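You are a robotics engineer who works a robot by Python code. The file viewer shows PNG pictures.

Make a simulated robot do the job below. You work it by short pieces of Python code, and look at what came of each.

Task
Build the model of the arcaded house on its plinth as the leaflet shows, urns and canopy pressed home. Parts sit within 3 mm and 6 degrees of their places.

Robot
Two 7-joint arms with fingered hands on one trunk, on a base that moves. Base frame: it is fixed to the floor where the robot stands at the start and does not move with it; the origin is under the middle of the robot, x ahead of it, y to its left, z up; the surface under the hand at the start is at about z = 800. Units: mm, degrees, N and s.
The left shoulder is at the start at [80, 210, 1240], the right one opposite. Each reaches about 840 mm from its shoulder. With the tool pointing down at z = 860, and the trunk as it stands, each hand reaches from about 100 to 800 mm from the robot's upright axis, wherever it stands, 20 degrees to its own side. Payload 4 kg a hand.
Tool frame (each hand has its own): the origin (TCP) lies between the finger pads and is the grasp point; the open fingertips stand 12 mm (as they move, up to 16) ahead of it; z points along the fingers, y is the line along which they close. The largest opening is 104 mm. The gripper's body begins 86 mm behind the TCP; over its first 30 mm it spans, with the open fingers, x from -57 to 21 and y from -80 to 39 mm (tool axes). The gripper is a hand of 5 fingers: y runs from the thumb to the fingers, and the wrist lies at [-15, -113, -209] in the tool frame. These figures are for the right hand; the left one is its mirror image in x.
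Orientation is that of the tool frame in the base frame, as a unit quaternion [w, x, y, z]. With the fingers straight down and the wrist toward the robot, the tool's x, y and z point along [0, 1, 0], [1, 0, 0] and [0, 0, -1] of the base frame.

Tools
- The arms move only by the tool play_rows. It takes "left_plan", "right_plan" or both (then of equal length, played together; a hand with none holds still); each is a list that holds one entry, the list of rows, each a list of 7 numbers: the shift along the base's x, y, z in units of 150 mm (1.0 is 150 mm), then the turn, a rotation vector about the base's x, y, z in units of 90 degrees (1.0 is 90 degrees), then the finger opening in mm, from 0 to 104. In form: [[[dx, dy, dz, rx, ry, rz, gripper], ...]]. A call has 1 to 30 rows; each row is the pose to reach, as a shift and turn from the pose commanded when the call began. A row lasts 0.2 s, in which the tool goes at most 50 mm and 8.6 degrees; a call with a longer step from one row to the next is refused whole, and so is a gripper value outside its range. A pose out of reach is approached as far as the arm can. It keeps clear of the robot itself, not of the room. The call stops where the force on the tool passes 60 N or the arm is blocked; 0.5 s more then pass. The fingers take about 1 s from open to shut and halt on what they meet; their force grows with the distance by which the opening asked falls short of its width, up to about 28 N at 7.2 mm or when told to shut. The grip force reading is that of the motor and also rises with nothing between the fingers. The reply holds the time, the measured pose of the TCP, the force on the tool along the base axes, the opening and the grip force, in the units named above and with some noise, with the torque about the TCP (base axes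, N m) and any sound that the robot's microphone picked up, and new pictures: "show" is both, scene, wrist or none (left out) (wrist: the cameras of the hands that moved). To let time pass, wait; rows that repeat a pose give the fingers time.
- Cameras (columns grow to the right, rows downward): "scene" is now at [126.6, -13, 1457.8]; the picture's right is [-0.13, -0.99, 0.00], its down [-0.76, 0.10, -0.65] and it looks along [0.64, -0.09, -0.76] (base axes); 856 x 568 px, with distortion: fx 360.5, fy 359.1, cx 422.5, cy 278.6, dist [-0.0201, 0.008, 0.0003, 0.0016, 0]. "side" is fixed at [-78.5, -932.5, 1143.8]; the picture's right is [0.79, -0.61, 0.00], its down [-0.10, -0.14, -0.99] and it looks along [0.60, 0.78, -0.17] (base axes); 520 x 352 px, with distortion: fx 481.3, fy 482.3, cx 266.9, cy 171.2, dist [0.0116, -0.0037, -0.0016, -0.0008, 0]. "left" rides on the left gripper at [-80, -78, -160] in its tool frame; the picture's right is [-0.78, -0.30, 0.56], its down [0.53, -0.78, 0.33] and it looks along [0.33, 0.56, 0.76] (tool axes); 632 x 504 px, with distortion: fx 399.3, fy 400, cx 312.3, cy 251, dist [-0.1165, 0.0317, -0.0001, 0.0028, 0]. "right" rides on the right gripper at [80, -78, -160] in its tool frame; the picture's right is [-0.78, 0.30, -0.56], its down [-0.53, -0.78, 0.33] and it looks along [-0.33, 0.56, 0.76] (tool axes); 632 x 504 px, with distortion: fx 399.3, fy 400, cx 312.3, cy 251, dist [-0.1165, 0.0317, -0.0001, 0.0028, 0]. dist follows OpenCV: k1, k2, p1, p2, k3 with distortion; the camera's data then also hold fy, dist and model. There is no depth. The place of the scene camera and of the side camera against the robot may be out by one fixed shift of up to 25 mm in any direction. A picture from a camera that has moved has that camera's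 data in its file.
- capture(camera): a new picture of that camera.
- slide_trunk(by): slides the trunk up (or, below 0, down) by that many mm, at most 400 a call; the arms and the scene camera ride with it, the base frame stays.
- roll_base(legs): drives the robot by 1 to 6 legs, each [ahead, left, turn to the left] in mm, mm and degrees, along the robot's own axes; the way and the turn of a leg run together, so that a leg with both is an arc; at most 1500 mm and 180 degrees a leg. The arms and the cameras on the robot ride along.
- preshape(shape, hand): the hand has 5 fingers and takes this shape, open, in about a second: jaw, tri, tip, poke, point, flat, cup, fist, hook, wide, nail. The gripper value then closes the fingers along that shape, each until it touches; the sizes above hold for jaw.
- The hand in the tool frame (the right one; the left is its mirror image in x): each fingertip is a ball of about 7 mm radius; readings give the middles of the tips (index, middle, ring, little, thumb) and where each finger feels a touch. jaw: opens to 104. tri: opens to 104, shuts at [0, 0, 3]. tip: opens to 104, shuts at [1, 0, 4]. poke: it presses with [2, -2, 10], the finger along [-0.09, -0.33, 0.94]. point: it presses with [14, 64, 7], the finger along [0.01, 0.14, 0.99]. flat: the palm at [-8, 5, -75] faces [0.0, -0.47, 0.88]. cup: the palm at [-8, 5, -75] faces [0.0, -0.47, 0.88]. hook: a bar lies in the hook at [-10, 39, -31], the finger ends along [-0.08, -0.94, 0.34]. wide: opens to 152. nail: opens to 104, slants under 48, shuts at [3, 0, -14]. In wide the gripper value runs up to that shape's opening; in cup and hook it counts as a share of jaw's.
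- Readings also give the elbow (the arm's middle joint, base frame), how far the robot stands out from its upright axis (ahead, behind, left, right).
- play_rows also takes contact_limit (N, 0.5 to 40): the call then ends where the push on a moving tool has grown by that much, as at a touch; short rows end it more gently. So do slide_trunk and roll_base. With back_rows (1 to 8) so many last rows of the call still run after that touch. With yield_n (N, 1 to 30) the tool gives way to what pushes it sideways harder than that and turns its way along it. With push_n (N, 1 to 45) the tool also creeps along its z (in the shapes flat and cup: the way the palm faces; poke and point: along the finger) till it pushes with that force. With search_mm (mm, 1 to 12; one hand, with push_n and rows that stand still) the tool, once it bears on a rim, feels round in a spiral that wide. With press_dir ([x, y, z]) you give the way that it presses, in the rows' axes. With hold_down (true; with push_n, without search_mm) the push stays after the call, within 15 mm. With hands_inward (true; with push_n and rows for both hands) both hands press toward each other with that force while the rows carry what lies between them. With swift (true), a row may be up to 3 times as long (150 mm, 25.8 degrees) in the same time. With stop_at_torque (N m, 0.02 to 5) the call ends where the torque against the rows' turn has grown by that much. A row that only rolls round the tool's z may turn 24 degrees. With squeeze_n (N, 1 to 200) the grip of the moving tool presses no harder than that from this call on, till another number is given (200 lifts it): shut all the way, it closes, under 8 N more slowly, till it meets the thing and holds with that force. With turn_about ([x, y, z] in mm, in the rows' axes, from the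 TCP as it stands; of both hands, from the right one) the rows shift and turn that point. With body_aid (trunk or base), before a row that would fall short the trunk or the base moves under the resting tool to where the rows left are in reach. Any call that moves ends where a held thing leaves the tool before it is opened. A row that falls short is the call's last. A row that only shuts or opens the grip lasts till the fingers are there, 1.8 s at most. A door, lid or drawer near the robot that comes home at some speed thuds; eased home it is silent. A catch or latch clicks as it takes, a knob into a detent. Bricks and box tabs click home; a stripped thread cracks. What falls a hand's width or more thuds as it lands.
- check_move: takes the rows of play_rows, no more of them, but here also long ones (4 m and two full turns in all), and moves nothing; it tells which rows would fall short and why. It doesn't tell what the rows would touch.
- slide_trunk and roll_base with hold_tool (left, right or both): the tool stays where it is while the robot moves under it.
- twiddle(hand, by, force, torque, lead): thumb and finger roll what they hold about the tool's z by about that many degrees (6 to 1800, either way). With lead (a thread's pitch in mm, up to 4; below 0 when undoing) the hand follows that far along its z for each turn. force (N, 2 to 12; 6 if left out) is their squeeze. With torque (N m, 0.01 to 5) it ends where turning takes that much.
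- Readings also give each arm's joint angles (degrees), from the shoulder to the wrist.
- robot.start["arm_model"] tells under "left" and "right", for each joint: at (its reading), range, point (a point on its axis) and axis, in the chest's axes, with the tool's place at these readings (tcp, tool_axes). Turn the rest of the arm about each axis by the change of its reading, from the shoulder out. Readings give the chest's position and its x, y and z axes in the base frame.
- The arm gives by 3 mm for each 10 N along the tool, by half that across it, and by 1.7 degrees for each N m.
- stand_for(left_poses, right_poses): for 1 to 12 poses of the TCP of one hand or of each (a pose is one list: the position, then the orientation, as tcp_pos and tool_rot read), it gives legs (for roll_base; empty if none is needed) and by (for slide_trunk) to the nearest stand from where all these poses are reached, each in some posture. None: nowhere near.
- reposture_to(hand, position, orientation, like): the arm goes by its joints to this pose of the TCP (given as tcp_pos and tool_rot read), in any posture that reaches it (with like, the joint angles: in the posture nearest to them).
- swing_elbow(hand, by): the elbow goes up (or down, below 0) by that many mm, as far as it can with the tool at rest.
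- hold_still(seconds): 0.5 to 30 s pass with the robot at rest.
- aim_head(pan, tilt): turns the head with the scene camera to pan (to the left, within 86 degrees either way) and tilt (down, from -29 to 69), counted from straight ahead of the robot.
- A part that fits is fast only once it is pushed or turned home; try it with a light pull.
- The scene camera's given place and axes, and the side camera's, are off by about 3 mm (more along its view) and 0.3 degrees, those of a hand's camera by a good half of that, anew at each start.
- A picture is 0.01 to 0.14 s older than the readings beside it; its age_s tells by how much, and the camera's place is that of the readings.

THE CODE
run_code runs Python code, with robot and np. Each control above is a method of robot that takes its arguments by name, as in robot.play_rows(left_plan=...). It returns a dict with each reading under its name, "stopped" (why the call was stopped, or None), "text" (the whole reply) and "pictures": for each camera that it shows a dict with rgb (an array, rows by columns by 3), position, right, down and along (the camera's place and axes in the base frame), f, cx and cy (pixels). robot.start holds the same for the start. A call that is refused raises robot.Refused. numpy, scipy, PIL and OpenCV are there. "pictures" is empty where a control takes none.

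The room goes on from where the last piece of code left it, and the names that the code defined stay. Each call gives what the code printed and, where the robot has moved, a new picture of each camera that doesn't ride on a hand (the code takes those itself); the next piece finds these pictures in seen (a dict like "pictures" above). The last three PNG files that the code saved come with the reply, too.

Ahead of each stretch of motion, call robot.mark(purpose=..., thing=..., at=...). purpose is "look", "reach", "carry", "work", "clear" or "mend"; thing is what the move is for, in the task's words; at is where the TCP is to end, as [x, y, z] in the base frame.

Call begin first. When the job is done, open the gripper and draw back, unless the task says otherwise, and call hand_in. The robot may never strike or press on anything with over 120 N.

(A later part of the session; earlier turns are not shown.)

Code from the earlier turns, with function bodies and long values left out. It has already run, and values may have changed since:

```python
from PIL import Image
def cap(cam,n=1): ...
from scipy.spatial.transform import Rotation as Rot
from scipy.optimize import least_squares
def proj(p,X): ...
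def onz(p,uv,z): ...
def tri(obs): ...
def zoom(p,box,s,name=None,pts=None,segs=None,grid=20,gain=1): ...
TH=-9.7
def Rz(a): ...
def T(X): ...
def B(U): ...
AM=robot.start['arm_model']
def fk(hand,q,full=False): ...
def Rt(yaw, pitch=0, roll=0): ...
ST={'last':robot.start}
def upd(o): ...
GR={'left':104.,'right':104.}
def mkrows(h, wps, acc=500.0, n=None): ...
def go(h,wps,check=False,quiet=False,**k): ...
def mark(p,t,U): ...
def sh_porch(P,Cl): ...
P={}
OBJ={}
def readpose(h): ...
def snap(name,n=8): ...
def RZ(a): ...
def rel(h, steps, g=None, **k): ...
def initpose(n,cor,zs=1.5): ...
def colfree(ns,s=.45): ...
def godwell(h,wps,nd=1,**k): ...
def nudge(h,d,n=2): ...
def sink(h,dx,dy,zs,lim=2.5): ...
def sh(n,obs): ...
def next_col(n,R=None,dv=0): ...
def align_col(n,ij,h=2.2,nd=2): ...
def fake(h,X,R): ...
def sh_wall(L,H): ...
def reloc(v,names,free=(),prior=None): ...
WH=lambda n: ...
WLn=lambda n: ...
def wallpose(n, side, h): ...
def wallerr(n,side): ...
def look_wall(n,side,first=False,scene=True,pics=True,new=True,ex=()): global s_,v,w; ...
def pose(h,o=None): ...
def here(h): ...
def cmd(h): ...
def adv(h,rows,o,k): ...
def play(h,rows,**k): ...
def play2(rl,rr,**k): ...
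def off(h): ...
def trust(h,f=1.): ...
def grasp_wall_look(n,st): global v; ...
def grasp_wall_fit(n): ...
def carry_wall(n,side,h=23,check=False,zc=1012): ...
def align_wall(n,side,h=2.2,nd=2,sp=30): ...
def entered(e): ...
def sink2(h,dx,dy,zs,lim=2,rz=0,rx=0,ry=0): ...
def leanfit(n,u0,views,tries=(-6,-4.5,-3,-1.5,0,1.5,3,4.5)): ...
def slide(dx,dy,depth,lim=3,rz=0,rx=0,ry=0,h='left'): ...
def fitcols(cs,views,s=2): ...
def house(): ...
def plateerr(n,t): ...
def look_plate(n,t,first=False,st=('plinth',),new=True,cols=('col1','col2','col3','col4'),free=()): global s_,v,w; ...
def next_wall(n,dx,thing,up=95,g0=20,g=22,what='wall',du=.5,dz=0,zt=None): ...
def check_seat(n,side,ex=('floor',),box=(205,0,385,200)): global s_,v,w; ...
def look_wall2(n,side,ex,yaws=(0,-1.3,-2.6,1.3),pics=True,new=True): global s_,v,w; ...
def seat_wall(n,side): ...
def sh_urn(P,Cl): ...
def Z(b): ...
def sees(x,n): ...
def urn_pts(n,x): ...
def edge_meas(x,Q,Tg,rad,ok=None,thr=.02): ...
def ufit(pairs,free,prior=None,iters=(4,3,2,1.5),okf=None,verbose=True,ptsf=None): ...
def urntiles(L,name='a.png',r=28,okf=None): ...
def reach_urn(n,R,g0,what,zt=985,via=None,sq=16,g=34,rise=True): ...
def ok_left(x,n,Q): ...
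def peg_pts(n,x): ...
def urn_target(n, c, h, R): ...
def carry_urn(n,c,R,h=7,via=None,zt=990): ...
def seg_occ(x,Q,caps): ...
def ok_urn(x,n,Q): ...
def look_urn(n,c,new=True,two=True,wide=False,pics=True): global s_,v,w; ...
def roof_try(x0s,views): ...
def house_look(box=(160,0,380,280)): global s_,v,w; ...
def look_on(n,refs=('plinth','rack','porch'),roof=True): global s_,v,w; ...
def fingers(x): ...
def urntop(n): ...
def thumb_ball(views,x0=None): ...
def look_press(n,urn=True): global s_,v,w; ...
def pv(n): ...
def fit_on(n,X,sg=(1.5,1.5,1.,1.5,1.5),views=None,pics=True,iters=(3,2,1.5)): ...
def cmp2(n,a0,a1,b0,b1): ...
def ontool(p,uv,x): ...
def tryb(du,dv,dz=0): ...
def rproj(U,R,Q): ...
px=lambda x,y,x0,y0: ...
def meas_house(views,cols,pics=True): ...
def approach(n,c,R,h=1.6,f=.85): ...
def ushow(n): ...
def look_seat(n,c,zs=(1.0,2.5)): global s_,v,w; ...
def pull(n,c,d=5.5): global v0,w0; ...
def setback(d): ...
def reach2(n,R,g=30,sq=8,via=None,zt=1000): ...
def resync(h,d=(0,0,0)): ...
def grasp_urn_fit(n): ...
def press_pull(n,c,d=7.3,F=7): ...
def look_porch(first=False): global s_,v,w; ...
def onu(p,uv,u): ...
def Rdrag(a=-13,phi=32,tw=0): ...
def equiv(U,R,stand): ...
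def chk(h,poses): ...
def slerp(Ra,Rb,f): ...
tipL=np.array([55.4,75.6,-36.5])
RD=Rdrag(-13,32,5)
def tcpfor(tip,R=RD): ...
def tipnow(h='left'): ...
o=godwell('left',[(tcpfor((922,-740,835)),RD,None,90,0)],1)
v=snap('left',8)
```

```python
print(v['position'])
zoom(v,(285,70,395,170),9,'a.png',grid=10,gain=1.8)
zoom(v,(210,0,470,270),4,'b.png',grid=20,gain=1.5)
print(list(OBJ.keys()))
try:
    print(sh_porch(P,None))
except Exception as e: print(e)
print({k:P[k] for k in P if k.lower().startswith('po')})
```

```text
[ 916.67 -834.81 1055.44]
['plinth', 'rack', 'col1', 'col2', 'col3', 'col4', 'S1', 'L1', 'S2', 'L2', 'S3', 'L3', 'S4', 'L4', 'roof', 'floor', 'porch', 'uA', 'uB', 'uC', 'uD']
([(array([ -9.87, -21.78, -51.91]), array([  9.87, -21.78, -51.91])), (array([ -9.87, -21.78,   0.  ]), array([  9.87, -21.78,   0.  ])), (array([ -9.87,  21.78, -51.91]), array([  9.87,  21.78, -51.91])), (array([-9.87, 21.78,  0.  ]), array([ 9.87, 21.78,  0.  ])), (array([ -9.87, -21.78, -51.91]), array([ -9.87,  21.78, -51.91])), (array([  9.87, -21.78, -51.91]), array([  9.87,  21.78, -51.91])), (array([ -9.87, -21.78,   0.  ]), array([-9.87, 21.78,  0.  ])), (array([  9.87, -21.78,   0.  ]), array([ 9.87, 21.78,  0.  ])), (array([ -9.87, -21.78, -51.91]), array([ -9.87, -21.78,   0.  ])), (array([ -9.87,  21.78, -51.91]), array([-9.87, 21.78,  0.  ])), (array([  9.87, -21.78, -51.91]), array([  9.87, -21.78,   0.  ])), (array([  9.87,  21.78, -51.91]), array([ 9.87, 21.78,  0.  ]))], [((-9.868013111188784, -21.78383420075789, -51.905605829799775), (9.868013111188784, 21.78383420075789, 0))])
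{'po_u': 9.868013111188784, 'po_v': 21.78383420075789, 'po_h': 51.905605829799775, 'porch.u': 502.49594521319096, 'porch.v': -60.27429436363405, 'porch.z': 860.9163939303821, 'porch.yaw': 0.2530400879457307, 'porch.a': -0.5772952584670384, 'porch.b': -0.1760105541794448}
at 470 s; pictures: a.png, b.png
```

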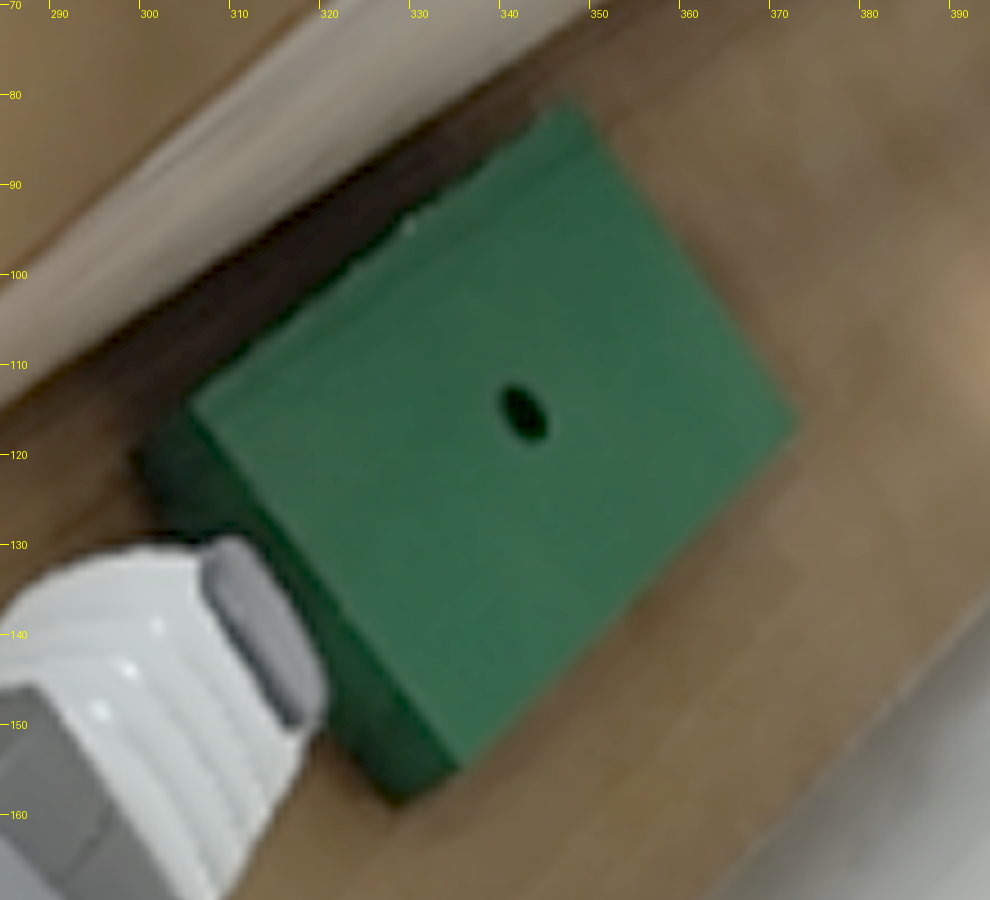

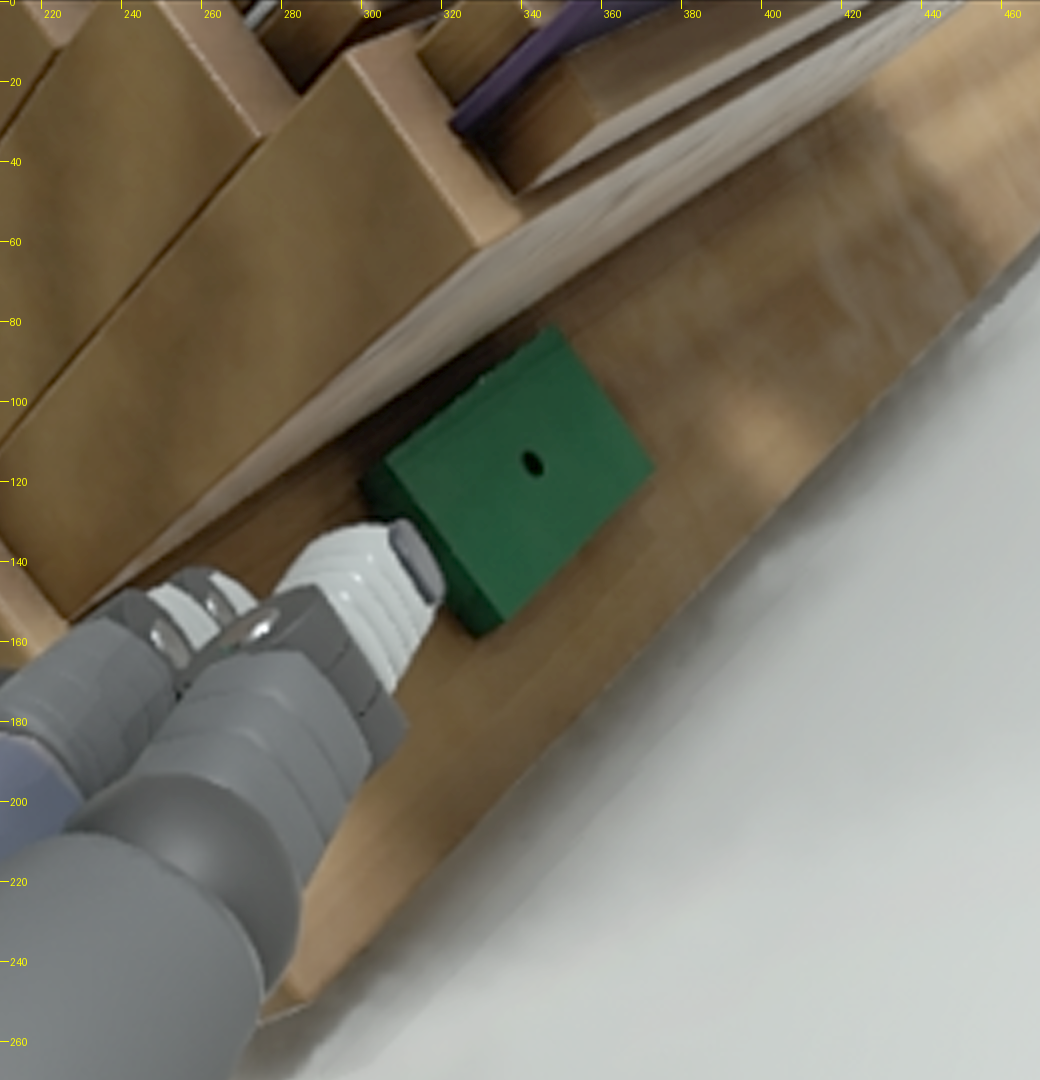

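```python
zt=798.7
bot=onz(v,[(298.8,120.1),(329,159.6)],zt); print(bot)
for z in (808,810,812):
    c=onz(v,[(305.7,114.3),(348.1,80.3),(373.4,116.2),(335.8,155.1),(342.8,115.3)],z); print(z,np.round(c,1).tolist(),np.linalg.norm(c[0]-c[1]),np.linalg.norm(c[2]-c[3]),np.linalg.norm(c[0]-c[3]),np.linalg.norm(c[1]-c[2]))
print('rack foot',onz(v,[(226.5,155),(300,107.5),(400,39),(440,10)],zt))
print('rack top',onz(v,[(328.5,61.5),(340.5,52.5),(400,17)],926))
print('table back',onz(v,[(286,250),(340,194),(400,129),(450,80)],zt))
print('table end',onz(v,[(67,0),(120,66),(200,168)],zt), onz(v,[(90,0),(150,70),(215,150)],zt))
```

```text
[[ 909.34 -554.51  798.7 ]
 [ 955.01 -552.5   798.7 ]]
808 [[909.1, -552.8, 808.0], [906.2, -468.5, 808.0], [951.6, -466.9, 808.0], [954.8, -551.6, 808.0], [930.7, -509.2, 808.0]] 84.33115016139674 84.8302540188535 45.78271852458897 45.37619274471842
810 [[909.1, -555.1, 810.0], [906.3, -471.5, 810.0], [951.3, -469.8, 810.0], [954.5, -553.9, 810.0], [930.6, -511.9, 810.0]] 83.6495252640213 84.14459500579277 45.41266972582173 45.00942977915102
812 [[909.2, -557.3, 812.0], [906.4, -474.4, 812.0], [951.0, -472.8, 812.0], [954.2, -556.2, 812.0], [930.5, -514.5, 812.0]] 82.96790036664571 83.4589359927321 45.04262092705425 44.64266681358362
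rack foot [[ 897.91 -643.87  798.7 ]
 [ 900.72 -543.13  798.7 ]
 [ 900.23 -302.51  798.7 ]
 [ 896.79 -130.16  798.7 ]]
rack top [[ 897.44 -648.29  926.  ]
 [ 896.6  -634.24  926.  ]
 [ 896.02 -548.73  926.  ]]
table back [[ 984.67 -655.34  798.7 ]
 [ 985.73 -567.63  798.7 ]
 [ 984.82 -422.46  798.7 ]
 [ 988.71 -236.6   798.7 ]]
table end [[ 748.75 -670.72  798.7 ]
 [ 804.61 -669.86  798.7 ]
 [ 894.45 -670.27  798.7 ]] [[ 753.21 -655.52  798.7 ]
 [ 815.8  -651.53  798.7 ]
 [ 889.91 -649.57  798.7 ]]
at 470 s; pictures: none, as the robot has not moved
```

```python
mark('reach','canopy',tcpfor((930.5,-511.5,817)))
o=go('left',[(tcpfor((931,-690,832)),RD,None,100,20),(tcpfor((931,-512,826)),RD,None,100,0)],contact_limit=3)
print(tipnow())
v=snap('left',6)
Image.fromarray(v['rgb']).resize((1264,1008),Image.BICUBIC).save('b.png')
```

```text
left t 479.4 uvz [1004.7 -507.9  894.3] ypr [134.4 -25.7 -69.5] F [-0.  -0.5  1. ] M [-0.0, -0.05, -0.01] gap 0.0 gf 0.0 stop None
    left joints allow a turn about the tool's z of: [90.0, -190.0]
[ 930.53 -509.26  826.33]
at 481 s; pictures: scene, side, b.png
```

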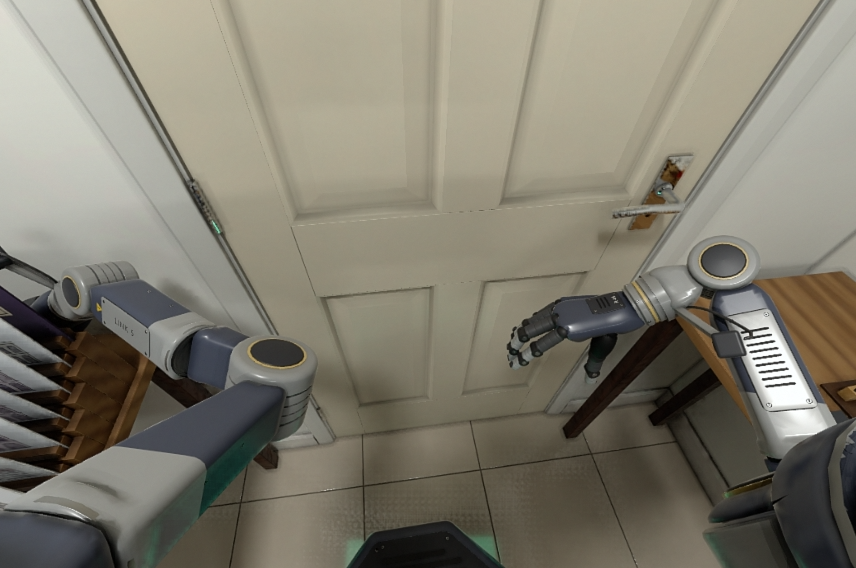

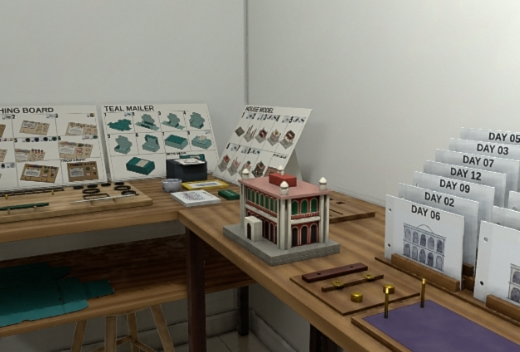

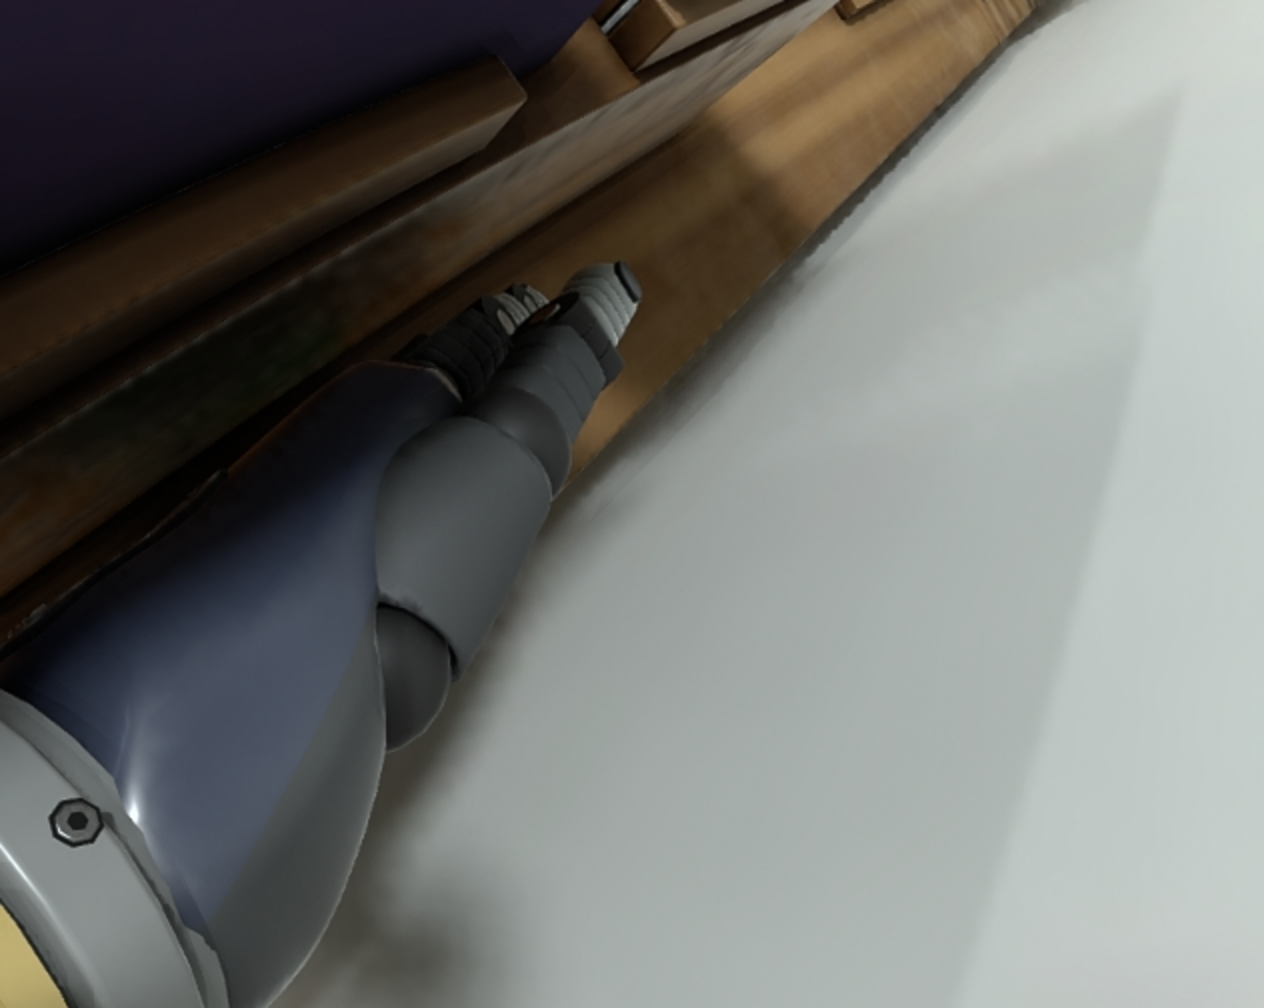

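```python
mark('work','canopy',tcpfor((930.5,-641,816)))
o=rel('left',[(0,-1,-4),(0,-1,-7),(0,-1,-10),(0,-1,-12),(0,-1,-14)],contact_limit=2)
print(tipnow()); print([l for l in o['text'].split('\n') if 'touch' in l or 'fingertips' in l])
w=snap('right',6)
print(w['position'],proj(w,[(930,-511,809),(930,-654,799)]))
Image.fromarray(w['rgb']).resize((1264,1008),Image.BICUBIC).save('b.png')
```

```text
left t 482.3 uvz [1004.1 -510.3  887. ] ypr [134.4 -25.7 -69.5] F [ 0.6 -0.5  0.1] M [0.0, -0.01, -0.02] gap 0.0 gf 0.2 stop stopped in row 4 (left hand): the force on the tool changed by as much as was asked; the commanded pose now lies on the row's line, as far along as the tool got
    left joints allow a turn about the tool's z of: [90.0, -190.0] / stopped in row 4 (left hand): the force on the tool changed by as much as was asked; the commanded pose now lies on the row's line, as far along as the tool got / left_touch: [-, -, -, [58.9, 82.2, -35.8], -]
[ 930.75 -511.65  818.38]
['left_fingertips: [[-12.2, 96.8, -24.2], [9.4, 105.5, -19.6], [32.1, 98.3, -24.1], [55.2, 76.4, -35.9], [-41.3, 56.7, -46.6]]', 'left_touch: [-, -, -, [58.9, 82.2, -35.8], -]', 'right_fingertips: [[6.1, 57.5, 2.5], [-11.2, 59.3, 3.8], [-27.6, 59.9, 0.7], [-43.3, 57.4, -18.6], [-0.3, -60.1, 1.4]]']
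[  701.86 -1424.09  1040.51] [[354.3   42.45]
 [359.63  72.18]]
at 484 s; pictures: scene, side, b.png
```

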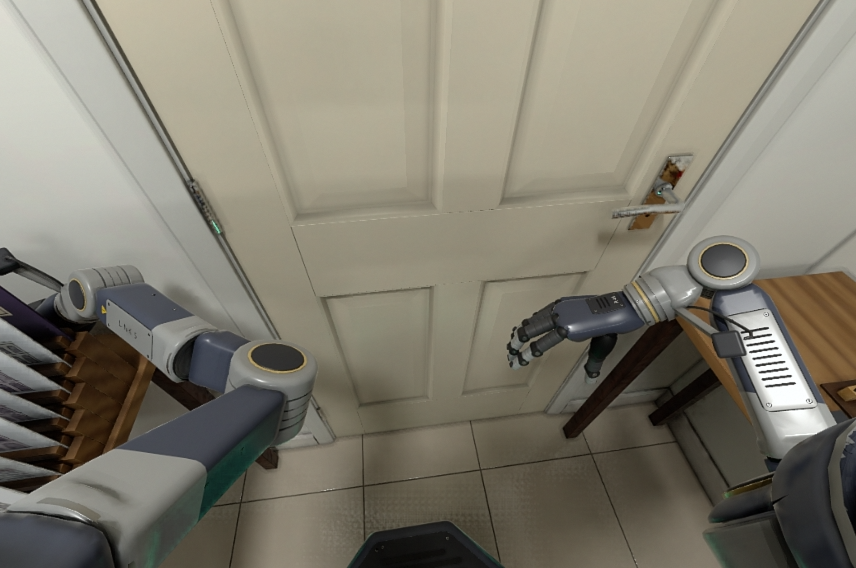

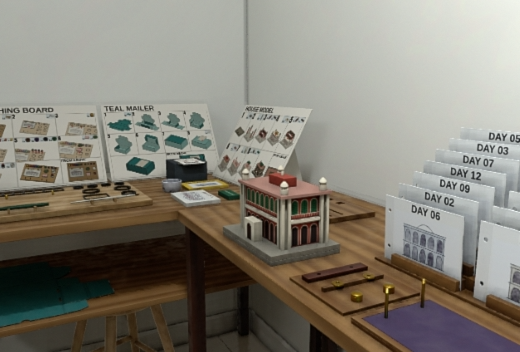

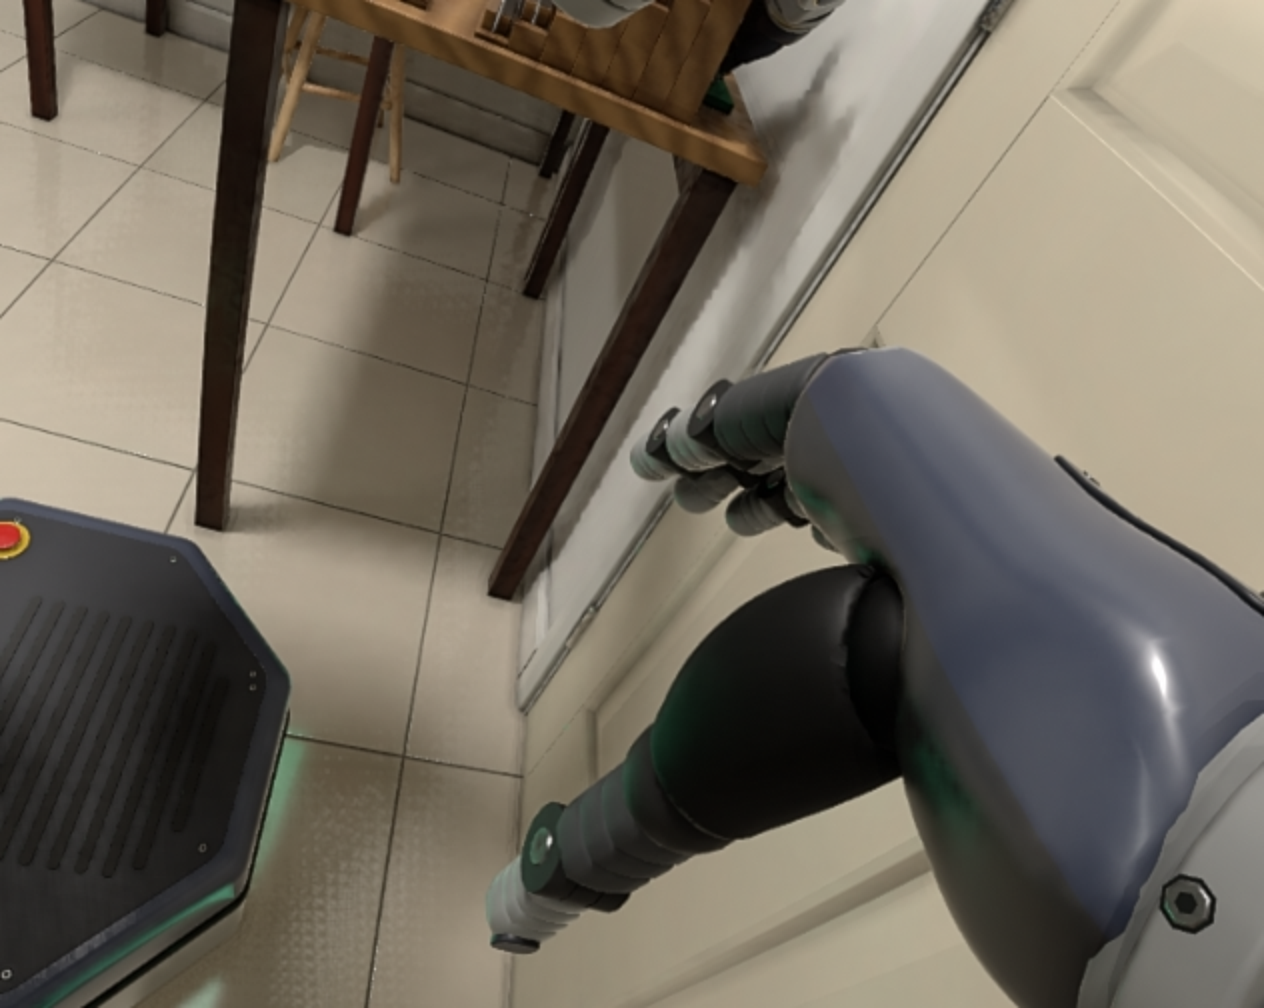

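```python
ss=[0,0,0,2,6,12,19,27,35,43,51,59,67,75,83,91,99,106,112,117,121,124,126,127,127]
steps=[(-4*s/127,-s,0) for s in ss]
o=rel('left',steps,push_n=3,press_dir=[0,0,-1])
print(tipnow()); print([l for l in o['text'].split('\n') if 'touch' in l or 'left_fingertips' in l])
w=snap('right',6); s_=snap('scene',6); v=snap('left',6)
zoom(w,(310,20,410,100),10,'a.png',gain=1.5); zoom(s_,(20,290,200,410),6,'b.png',gain=1.5); Image.fromarray(v['rgb']).save('c.png')
```

```text
left t 491.3 uvz [1001.7 -638.4  884.3] ypr [134.2 -25.3 -69.4] F [0.2 0.5 3. ] M [0.05, 0.12, -0.03] gap 0.0 gf 0.0 stop None
    left joints allow a turn about the tool's z of: [110.0, -200.0] / left_touch: [-, -, -, [58.7, 77.9, -35.4], -]
[ 926.49 -639.42  815.8 ]
['left_fingertips: [[-12.2, 96.8, -24.2], [9.4, 105.5, -19.6], [32.1, 98.3, -24.1], [55.1, 75.1, -35.2], [-41.3, 56.7, -46.6]]', 'left_touch: [-, -, -, [58.7, 77.9, -35.4], -]']
at 495 s; pictures: scene, side, a.png, b.png, c.png
```

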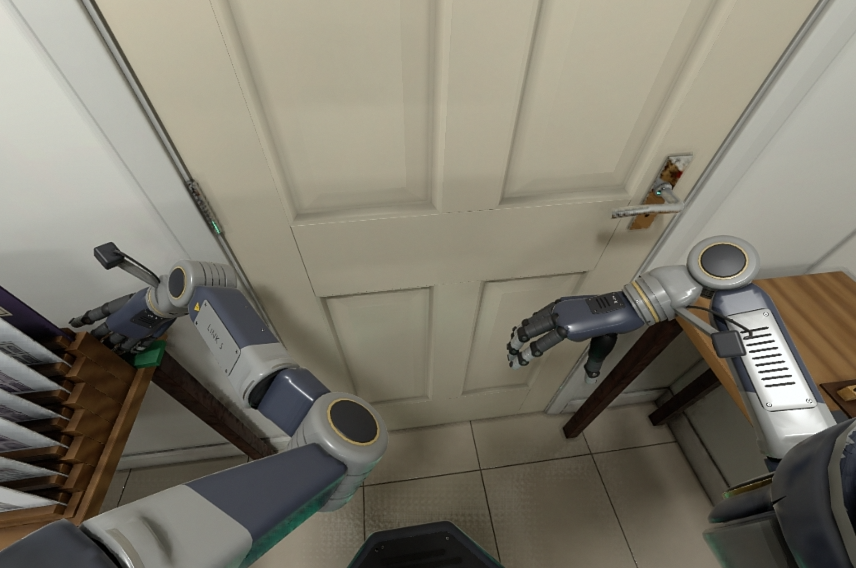

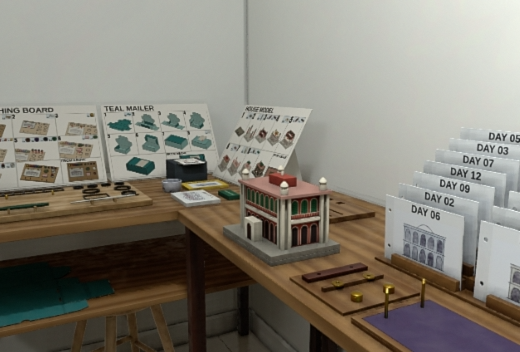

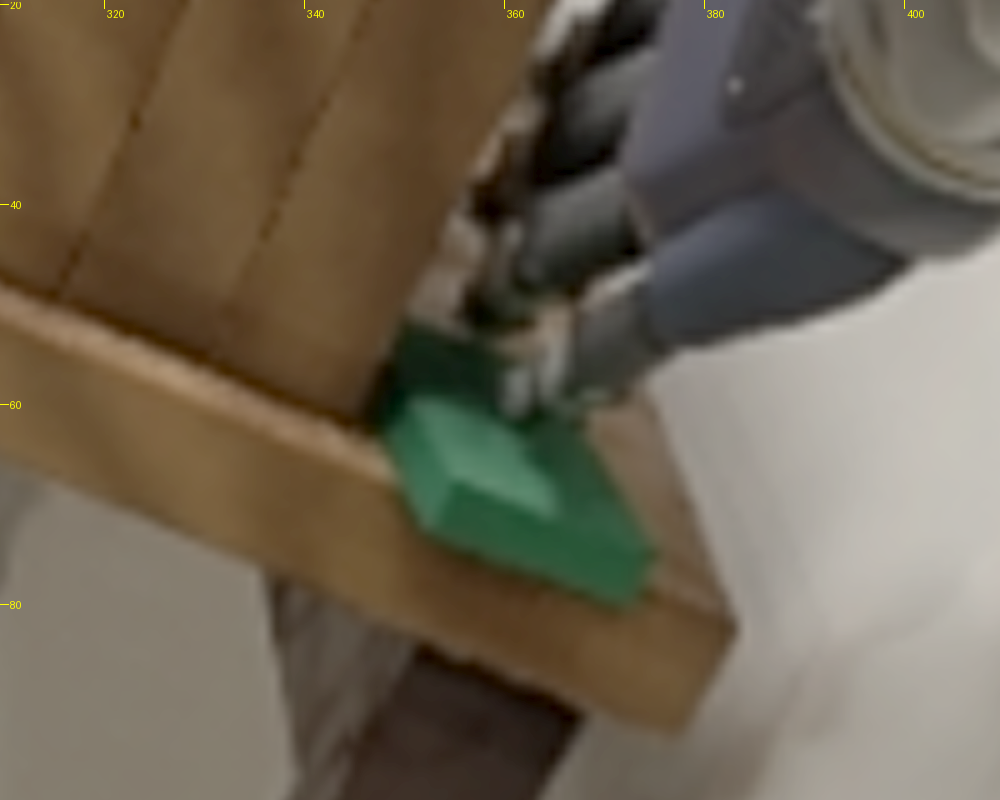

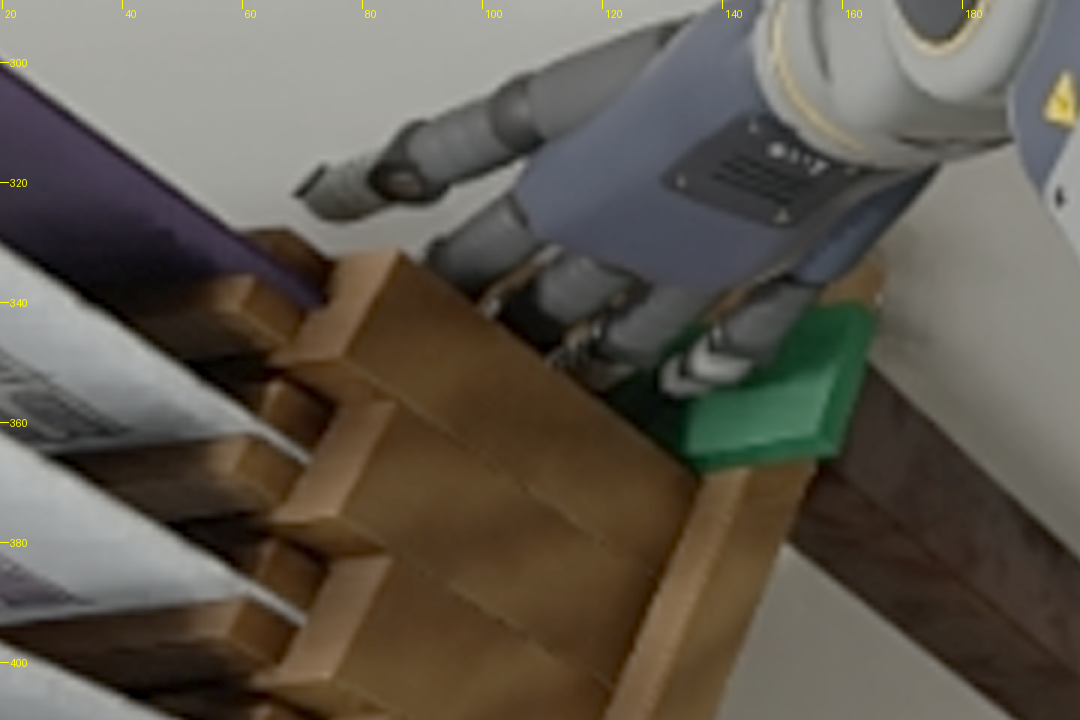

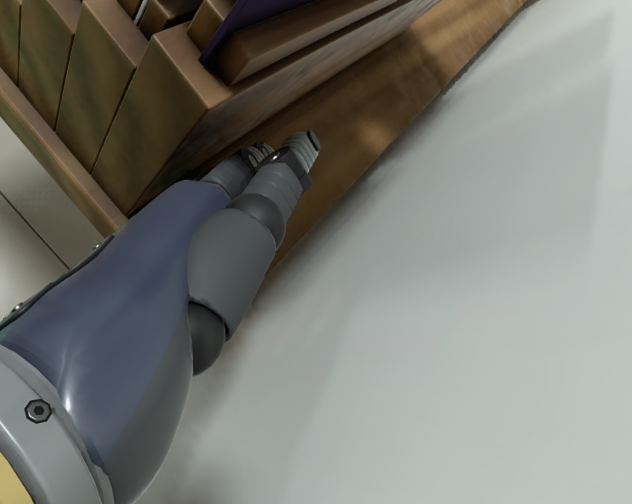

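```python
f=lambda x,y,o_,s:(o_[0]+(x+.5)/s-.5,o_[1]+(y+.5)/s-.5)
S=lambda x,y:f(x,y,(20,290),6); W=lambda x,y:f(x,y,(310,20),10)
print('scene top',onz(s_,[S(828,433),S(868,308)],809.5),'bot',onz(s_,[S(836,455),S(703,473)],zt))
print('scene edge',onz(s_,[S(750,470),S(645,715)],zt),'rackfoot',onz(s_,[S(700,478),S(605,715)],zt))
print('right top',onz(w,[W(458,480),W(658,555)],809.5),'bot',onz(w,[W(428,535),W(630,612)],zt))
print('right edge',onz(w,[W(0,307),W(390,478),W(735,625)],zt))
print(tri([(s_,S(828,433)),(w,W(458,480))]),tri([(s_,S(868,308)),(w,W(658,555))]))
```

```text
scene top [[ 902.47 -682.6   809.5 ]
 [ 944.84 -680.03  809.5 ]] bot [[ 901.48 -679.43  798.7 ]
 [ 900.25 -642.63  798.7 ]]
scene edge [[ 899.56 -655.99  798.7 ]
 [ 827.06 -654.69  798.7 ]] rackfoot [[ 898.69 -642.37  798.7 ]
 [ 828.39 -643.9   798.7 ]]
right top [[ 912.89 -672.44  809.5 ]
 [ 957.43 -664.82  809.5 ]] bot [[ 911.78 -675.25  798.7 ]
 [ 956.57 -669.15  798.7 ]]
right edge [[ 824.14 -650.99  798.7 ]
 [ 906.05 -653.08  798.7 ]
 [ 983.58 -650.26  798.7 ]]
(array([ 906.4 , -682.54,  810.8 ]), [array([ 0.3, -2.4]), array([-2.2,  0.1])]) (array([ 947.99, -681.23,  812.49]), [array([ 0.4, -2.4]), array([-2.3,  0.1])])
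at 495 s; pictures: none, as the robot has not moved
```

```python
RG=Rt(0,0,18)
X0,R0c=cmd('left')
tipsF=np.array([[-12.2,96.8,-24.2],[9.4,105.5,-19.6],[32.1,98.3,-24.1],[55.4,75.6,-36.5],[-41.3,56.7,-46.6]])
wr=np.array([15,-113,-209.]); camL=np.array([-80,-78,-160.])
piv=np.array([15,0,-95.])
A=tcpfor((926,-641,832)); Bp=tcpfor((918,-735,850)); P1=np.array([845,-745,850.])
def pv(X,R): return X+Rz(-TH)@R@piv
pa,pb=pv(Bp,RD),pv(P1,RG); print(pa,pb)
wps=[(A,RD,None,60,8),(Bp,RD,None,200,30)]
for s in (.25,.5,.75,1):
    R=slerp(RD,RG,s); p=pa+(pb-pa)*s+np.array([-25,-15,0])*np.sin(np.pi*s); wps.append((p-Rz(-TH)@R@piv,R,None,220,30))
rows=mkrows('left',wps); print(len(rows))
for r in rows:
    X=X0+T(r[:3]*150); R=Rz(-TH)@Rot.from_rotvec(r[3:6]*np.pi/2).as_matrix()@R0c
    t=X+tipsF@R.T
    print('tips umax %.0f umin %.0f vmax %.0f zmin %.0f'%(t[:,0].max(),t[:,0].min(),t[:,1].max(),t[:,2].min()),'wr',np.round(X+R@wr),'cam',np.round(X+R@camL))
print(robot.check_move(left_plan=[rows.tolist()])['text'][:500])
print(ST['last']['left_joint angles'])
```

```text
[ 918.92 -794.17  935.25] [ 845.   -760.09  944.99]
26
tips umax 927 umin 919 vmax -584 zmin 826 wr [ 910. -835.  996.] cam [ 923. -735. 1045.]
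tips umax 926 umin 917 vmax -599 zmin 835 wr [ 909. -850. 1005.] cam [ 921. -750. 1055.]
tips umax 923 umin 915 vmax -633 zmin 841 wr [ 906. -884. 1011.] cam [ 918. -784. 1061.]
tips umax 920 umin 911 vmax -669 zmin 849 wr [ 900. -920. 1017.] cam [ 915. -821. 1068.]
tips umax 920 umin 907 vmax -677 zmin 853 wr [ 885. -933. 1013.] cam [ 912. -838. 1067.]
tips umax 922 umin 900 vmax -676 zmin 857 wr [ 868. -935. 1007.] cam [ 909. -847. 1063.]
tips umax 926 umin 894 vmax -674 zmin 862 wr [ 852. -935. 1002.] cam [ 907. -856. 1060.]
tips umax 930 umin 890 vmax -674 zmin 868 wr [ 836. -935.  999.] cam [ 904. -865. 1056.]
tips umax 933 umin 887 vmax -675 zmin 873 wr [ 823. -933.  996.] cam [ 901. -873. 1052.]
tips umax 936 umin 885 vmax -675 zmin 877 wr [ 810. -929.  994.] cam [ 896. -879. 1047.]
tips umax 938 umin 882 vmax -677 zmin 882 wr [ 794. -923.  993.] cam [ 889. -885. 1041.]
tips umax 940 umin 882 vmax -680 zmin 887 wr [ 780. -917.  992.] cam [ 881. -892. 1034.]
tips umax 942 umin 882 vmax -685 zmin 891 wr [ 767. -910.  993.] cam [ 874. -899. 1027.]
tips umax 947 umin 884 vmax -689 zmin 895 wr [ 757. -904.  995.] cam [ 866. -904. 1021.]
tips umax 950 umin 886 vmax -690 zmin 898 wr [ 749. -896.  997.] cam [ 859. -907. 1015.]
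tips umax 953 umin 889 vmax -691 zmin 902 wr [ 740. -884. 1001.] cam [ 850. -907. 1010.]
tips umax 956 umin 892 vmax -694 zmin 904 wr [ 733. -873. 1006.] cam [ 840. -907. 1003.]
tips umax 958 umin 896 vmax -696 zmin 906 wr [ 727. -862. 1010.] cam [ 829. -907.  997.]
tips umax 958 umin 900 vmax -698 zmin 905 wr [ 724. -853. 1015.] cam [ 820. -907.  992.]
tips umax 958 umin 904 vmax -699 zmin 902 wr [ 722. -843. 1021.] cam [ 811. -904.  988.]
tips umax 958 umin 909 vmax -698 zmin 897 wr [ 722. -831. 1028.] cam [ 802. -898.  985.]
tips umax 958 umin 913 vmax -698 zmin 892 wr [ 724. -819. 1036.] cam [ 793. -890.  983.]
tips umax 957 umin 916 vmax -699 zmin 884 wr [ 726. -809. 1044.] cam [ 783. -883.  981.]
tips umax 954 umin 909 vmax -701 zmin 876 wr [ 729. -801. 1049.] cam [ 774. -876.  979.]
tips umax 952 umin 904 vmax -703 zmin 871 wr [ 731. -797. 1052.] cam [ 769. -872.  978.]
tips umax 950 umin 902 vmax -704 zmin 869 wr [ 732. -795. 1053.] cam [ 767. -871.  977.]
every row is in reach
left fingertips at the last pose, as now bent (base frame): [[800.0, -911.0, 870.0], [813.0, -890.0, 871.0], [808.0, -869.0, 883.0], [788.0, -848.0, 901.0], [754.0, -938.0, 882.0]]
[-36.6, 47.2, 75.0, 78.6, -89.5, -49.6, 154.4]
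at 497 s; pictures: scene, side
```

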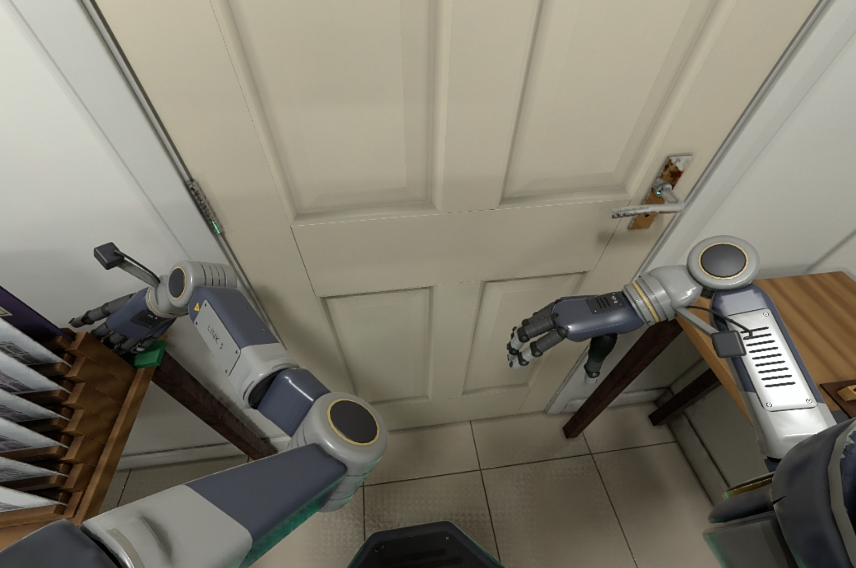

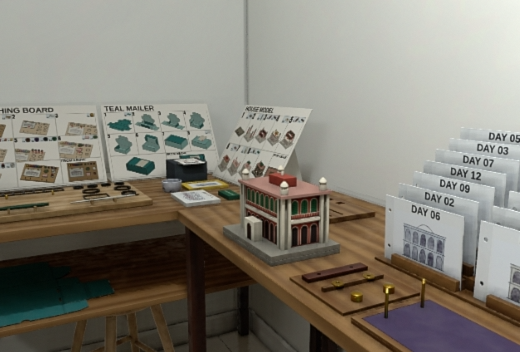

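```python
o=ST['last']; q=np.array(o['left_joint angles']); cp=np.array(o['chest position']); hdg=o['robot x, y, heading'][2]
print('elbow now',T(o['left_elbow']),'chest',T(cp))
def armpts(q,cp,hdg):
    X,A,pts,ax=fk('left',q,True); return [T(cp+Rz(hdg)@p) for p in pts]
print(np.round(armpts(q,cp,hdg)))
def track(hand,poses,q0,cp,hdg):
    q=q0.copy(); out=[]; rg=np.array(AM[hand]['range'])
    for X,R in poses:
        Xl=Rz(hdg).T@(B(X)-cp); Rl=Rz(hdg).T@R; qp=q.copy()
        def f(q):
            x,A=fk(hand,q); return np.r_[x-Xl,Rot.from_matrix(A@Rl.T).as_rotvec()*300,0.02*(q-qp)]
        s=least_squares(f,np.clip(q,rg[:,0]+.1,rg[:,1]-.1),bounds=(rg[:,0],rg[:,1])); q=s.x; out.append((q.copy(),np.linalg.norm(s.fun[:6])))
    return out
poses=[(X0+T(r[:3]*150),Rot.from_rotvec(r[3:6]*np.pi/2).as_matrix()@R0c) for r in rows]
poses+=[(P1+(np.array([924.5,-668,807])-P1)*s,RG) for s in (.33,.66,1)]
for (qq,e) in track('left',poses,q,cp,hdg)[::2]:
    print(np.round(qq),round(e,1),np.round(armpts(qq,cp,hdg)[3]))
print(AM['left']['range'])
```

```text
elbow now [  673.24 -1020.35   958.3 ] chest [  436.04 -1089.1   1165.1 ]
[[  509.  -877.  1235.]
 [  509.  -877.  1165.]
 [  563.  -916.  1104.]
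 [  674. -1019.   958.]
 [  743.  -952.   977.]
 [  908.  -833.   988.]
 [  925.  -775.   953.]]
[-37.  48.  75.  79. -90. -50. 153.] 0.0 [  677. -1022.   962.]
[-45.  49.  74.  82. -92. -56. 156.] 0.0 [  656. -1045.   963.]
[-55.  46.  75.  87. -94. -60. 153.] 0.0 [  619. -1061.   954.]
[-62.  40.  78.  93. -89. -56. 136.] 0.0 [  584. -1054.   934.]
[-69.  35.  81.  99. -82. -53. 120.] 0.0 [  554. -1042.   918.]
[-77.  28.  86. 104. -71. -52. 103.] 0.0 [  524. -1019.   900.]
[-88.  20.  93. 110. -59. -54.  85.] 0.0 [ 496. -981.  883.]
[-98.  15. 103. 114. -48. -54.  67.] 0.0 [ 480. -959.  877.]
[-106.   14.  114.  118.  -34.  -55.   43.] 0.0 [ 472. -949.  876.]
[-107.   12.  119.  121.  -22.  -60.   20.] 0.0 [ 473. -942.  874.]
[-107.    6.  121.  122.  -13.  -68.    4.] 0.0 [ 481. -915.  868.]
[-106.   -2.  122.  122.   -4.  -78.  -11.] 0.0 [ 493. -874.  865.]
[-106.   -7.  122.  121.    1.  -84.  -19.] 0.0 [ 500. -848.  866.]
[-107.  -14.  123.  113.    6.  -80.  -18.] 0.0 [ 511. -811.  872.]
[-107.  -30.  117.   95.   16.  -69.  -11.] 0.0 [ 532. -736.  901.]
[[-107.0, 107.0], [-66.0, 124.0], [-147.0, 147.0], [2.0, 147.0], [-164.0, 164.0], [-115.0, 115.0], [-172.0, 172.0]]
at 497 s; pictures: none, as the robot has not moved
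```

```python
cpT=T(cp); hd0=hdg-TH
qB=track('left',poses[:4],q,cp,hdg)[-1][0]
G=np.array([924.5,-668,807.])
for back,up in [(110,0),(110,70),(140,40),(80,120)]:
    sh=np.array([-back,-back*np.sin(np.radians(hd0)),up]); cp2=cp+B(sh)
    Xs=Bp+sh; pa=pv(Xs,RD); P2=np.array([900,-720,850.]); pb=pv(P2,RG); ps2=[]
    for s in np.linspace(0,1,13)[1:]:
        R=slerp(RD,RG,s); p=pa+(pb-pa)*s+np.array([-15,-15,0])*np.sin(np.pi*s); ps2.append((p-Rz(-TH)@R@piv,R))
    ps2+=[(np.array([924.5,-680,830.]),RG),(G,RG)]
    tr=track('left',ps2,qB,cp2,hdg)
    print(back,up)
    for qq,e in tr[3::5]: print('  ',np.round(qq),round(e,1),np.round(armpts(qq,cp2,hdg)[3]))
    print('  ',chk('left',[(Bp,RD)]+[(X-sh,R) for X,R in ps2])[:80].split('\n')[0])
```

```text
110 0
   [-57.  38.  75.  91. -79. -45. 104.] 0.0 [  484. -1042.   927.]
   [-35.  29.  56.  95. -26. -55.   7.] 0.0 [ 503. -968.  898.]
   [ -5.  42.  45.  70. -17. -62. -46.] 0.0 [ 589. -906.  934.]
   every row is in reach
110 70
   [-58.  36.  76.  88. -80. -44. 109.] 0.0 [  477. -1034.   990.]
   [-36.  23.  57.  89. -25. -47.  12.] 0.0 [ 480. -955.  956.]
   [ -3.  38.  44.  61. -14. -51. -46.] 0.0 [ 572. -900.  990.]
   every row is in reach
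140 40
   [-55.  39.  75.  87. -81. -44. 107.] 0.0 [  460. -1040.   968.]
   [-32.  30.  55.  86. -28. -49.  10.] 0.0 [ 480. -965.  939.]
   [ -1.  44.  42.  57. -19. -53. -43.] 0.0 [ 569. -894.  981.]
   every row is in reach
80 120
   [-61.  33.  78.  88. -80. -44. 112.] 0.0 [  493. -1026.  1031.]
   [-41.  16.  60.  88. -24. -43.  18.] 0.0 [ 475. -940.  995.]
   [ -5.  32.  48.  61. -10. -45. -49.] 0.0 [ 574. -903. 1023.]
   every row is in reach
at 502 s; pictures: scene, side
```

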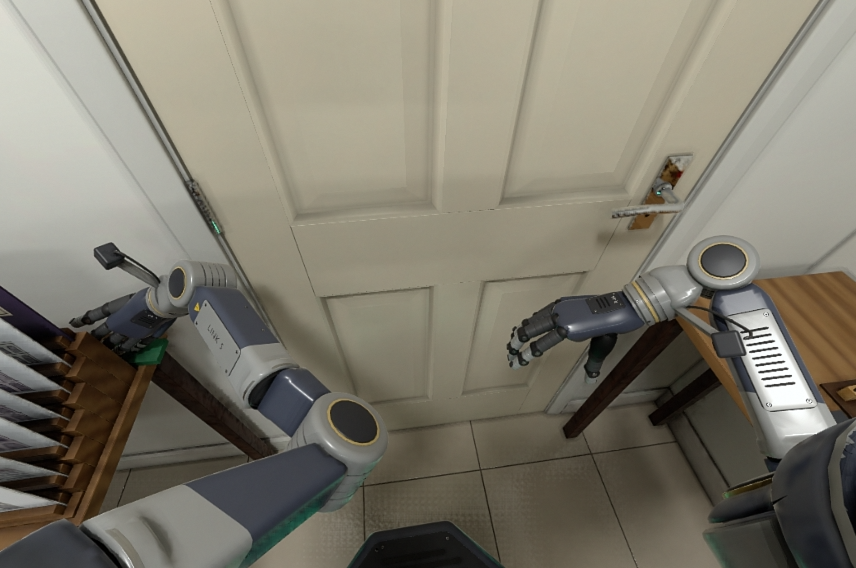

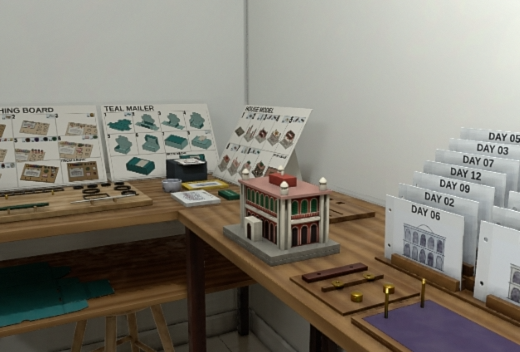

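```python
mark('clear','canopy',Bp)
o=go('left',[(tcpfor((926.5,-639.5,832)),RD,None,50,6),(Bp,RD,None,180,0)])
s_=snap('scene',6)
print(tipnow())
mark('reach','canopy',G)
o=upd(robot.roll_base(legs=[[-110,0,0]])); print(o['stopped'],T(o['chest position']),o['robot x, y, heading'])
resync('left'); resync('right')
o=upd(robot.preshape(shape='tri',hand='left')); GR['left']=104.
print(o['stopped'],o['left_fingertips'],here('left')[0])
zoom(s_,(90,300,200,400),9,'a.png',gain=1.3)
```

```text
left t 503.6 uvz [ 991.9 -733.9  919. ] ypr [134.5 -25.5 -69.5] F [ 0.6  0.2 -0.6] M [0.01, -0.03, 0.01] gap 0.0 gf 0.1 stop None
    left joints allow a turn about the tool's z of: [250.0, -190.0]
[ 918.66 -735.14  850.52]
None [  322.96 -1088.75  1165.6 ] [129.1, -1130.5, -9.1]
None [[-8.2, 56.7, 2.5], [8.8, 61.4, 4.4], [25.6, -6.4, -49.8], [36.8, -8.3, -56.0], [-8.3, -52.5, 3.7]] [ 881.98 -736.63  918.18]
at 508 s; pictures: scene, side, a.png
```

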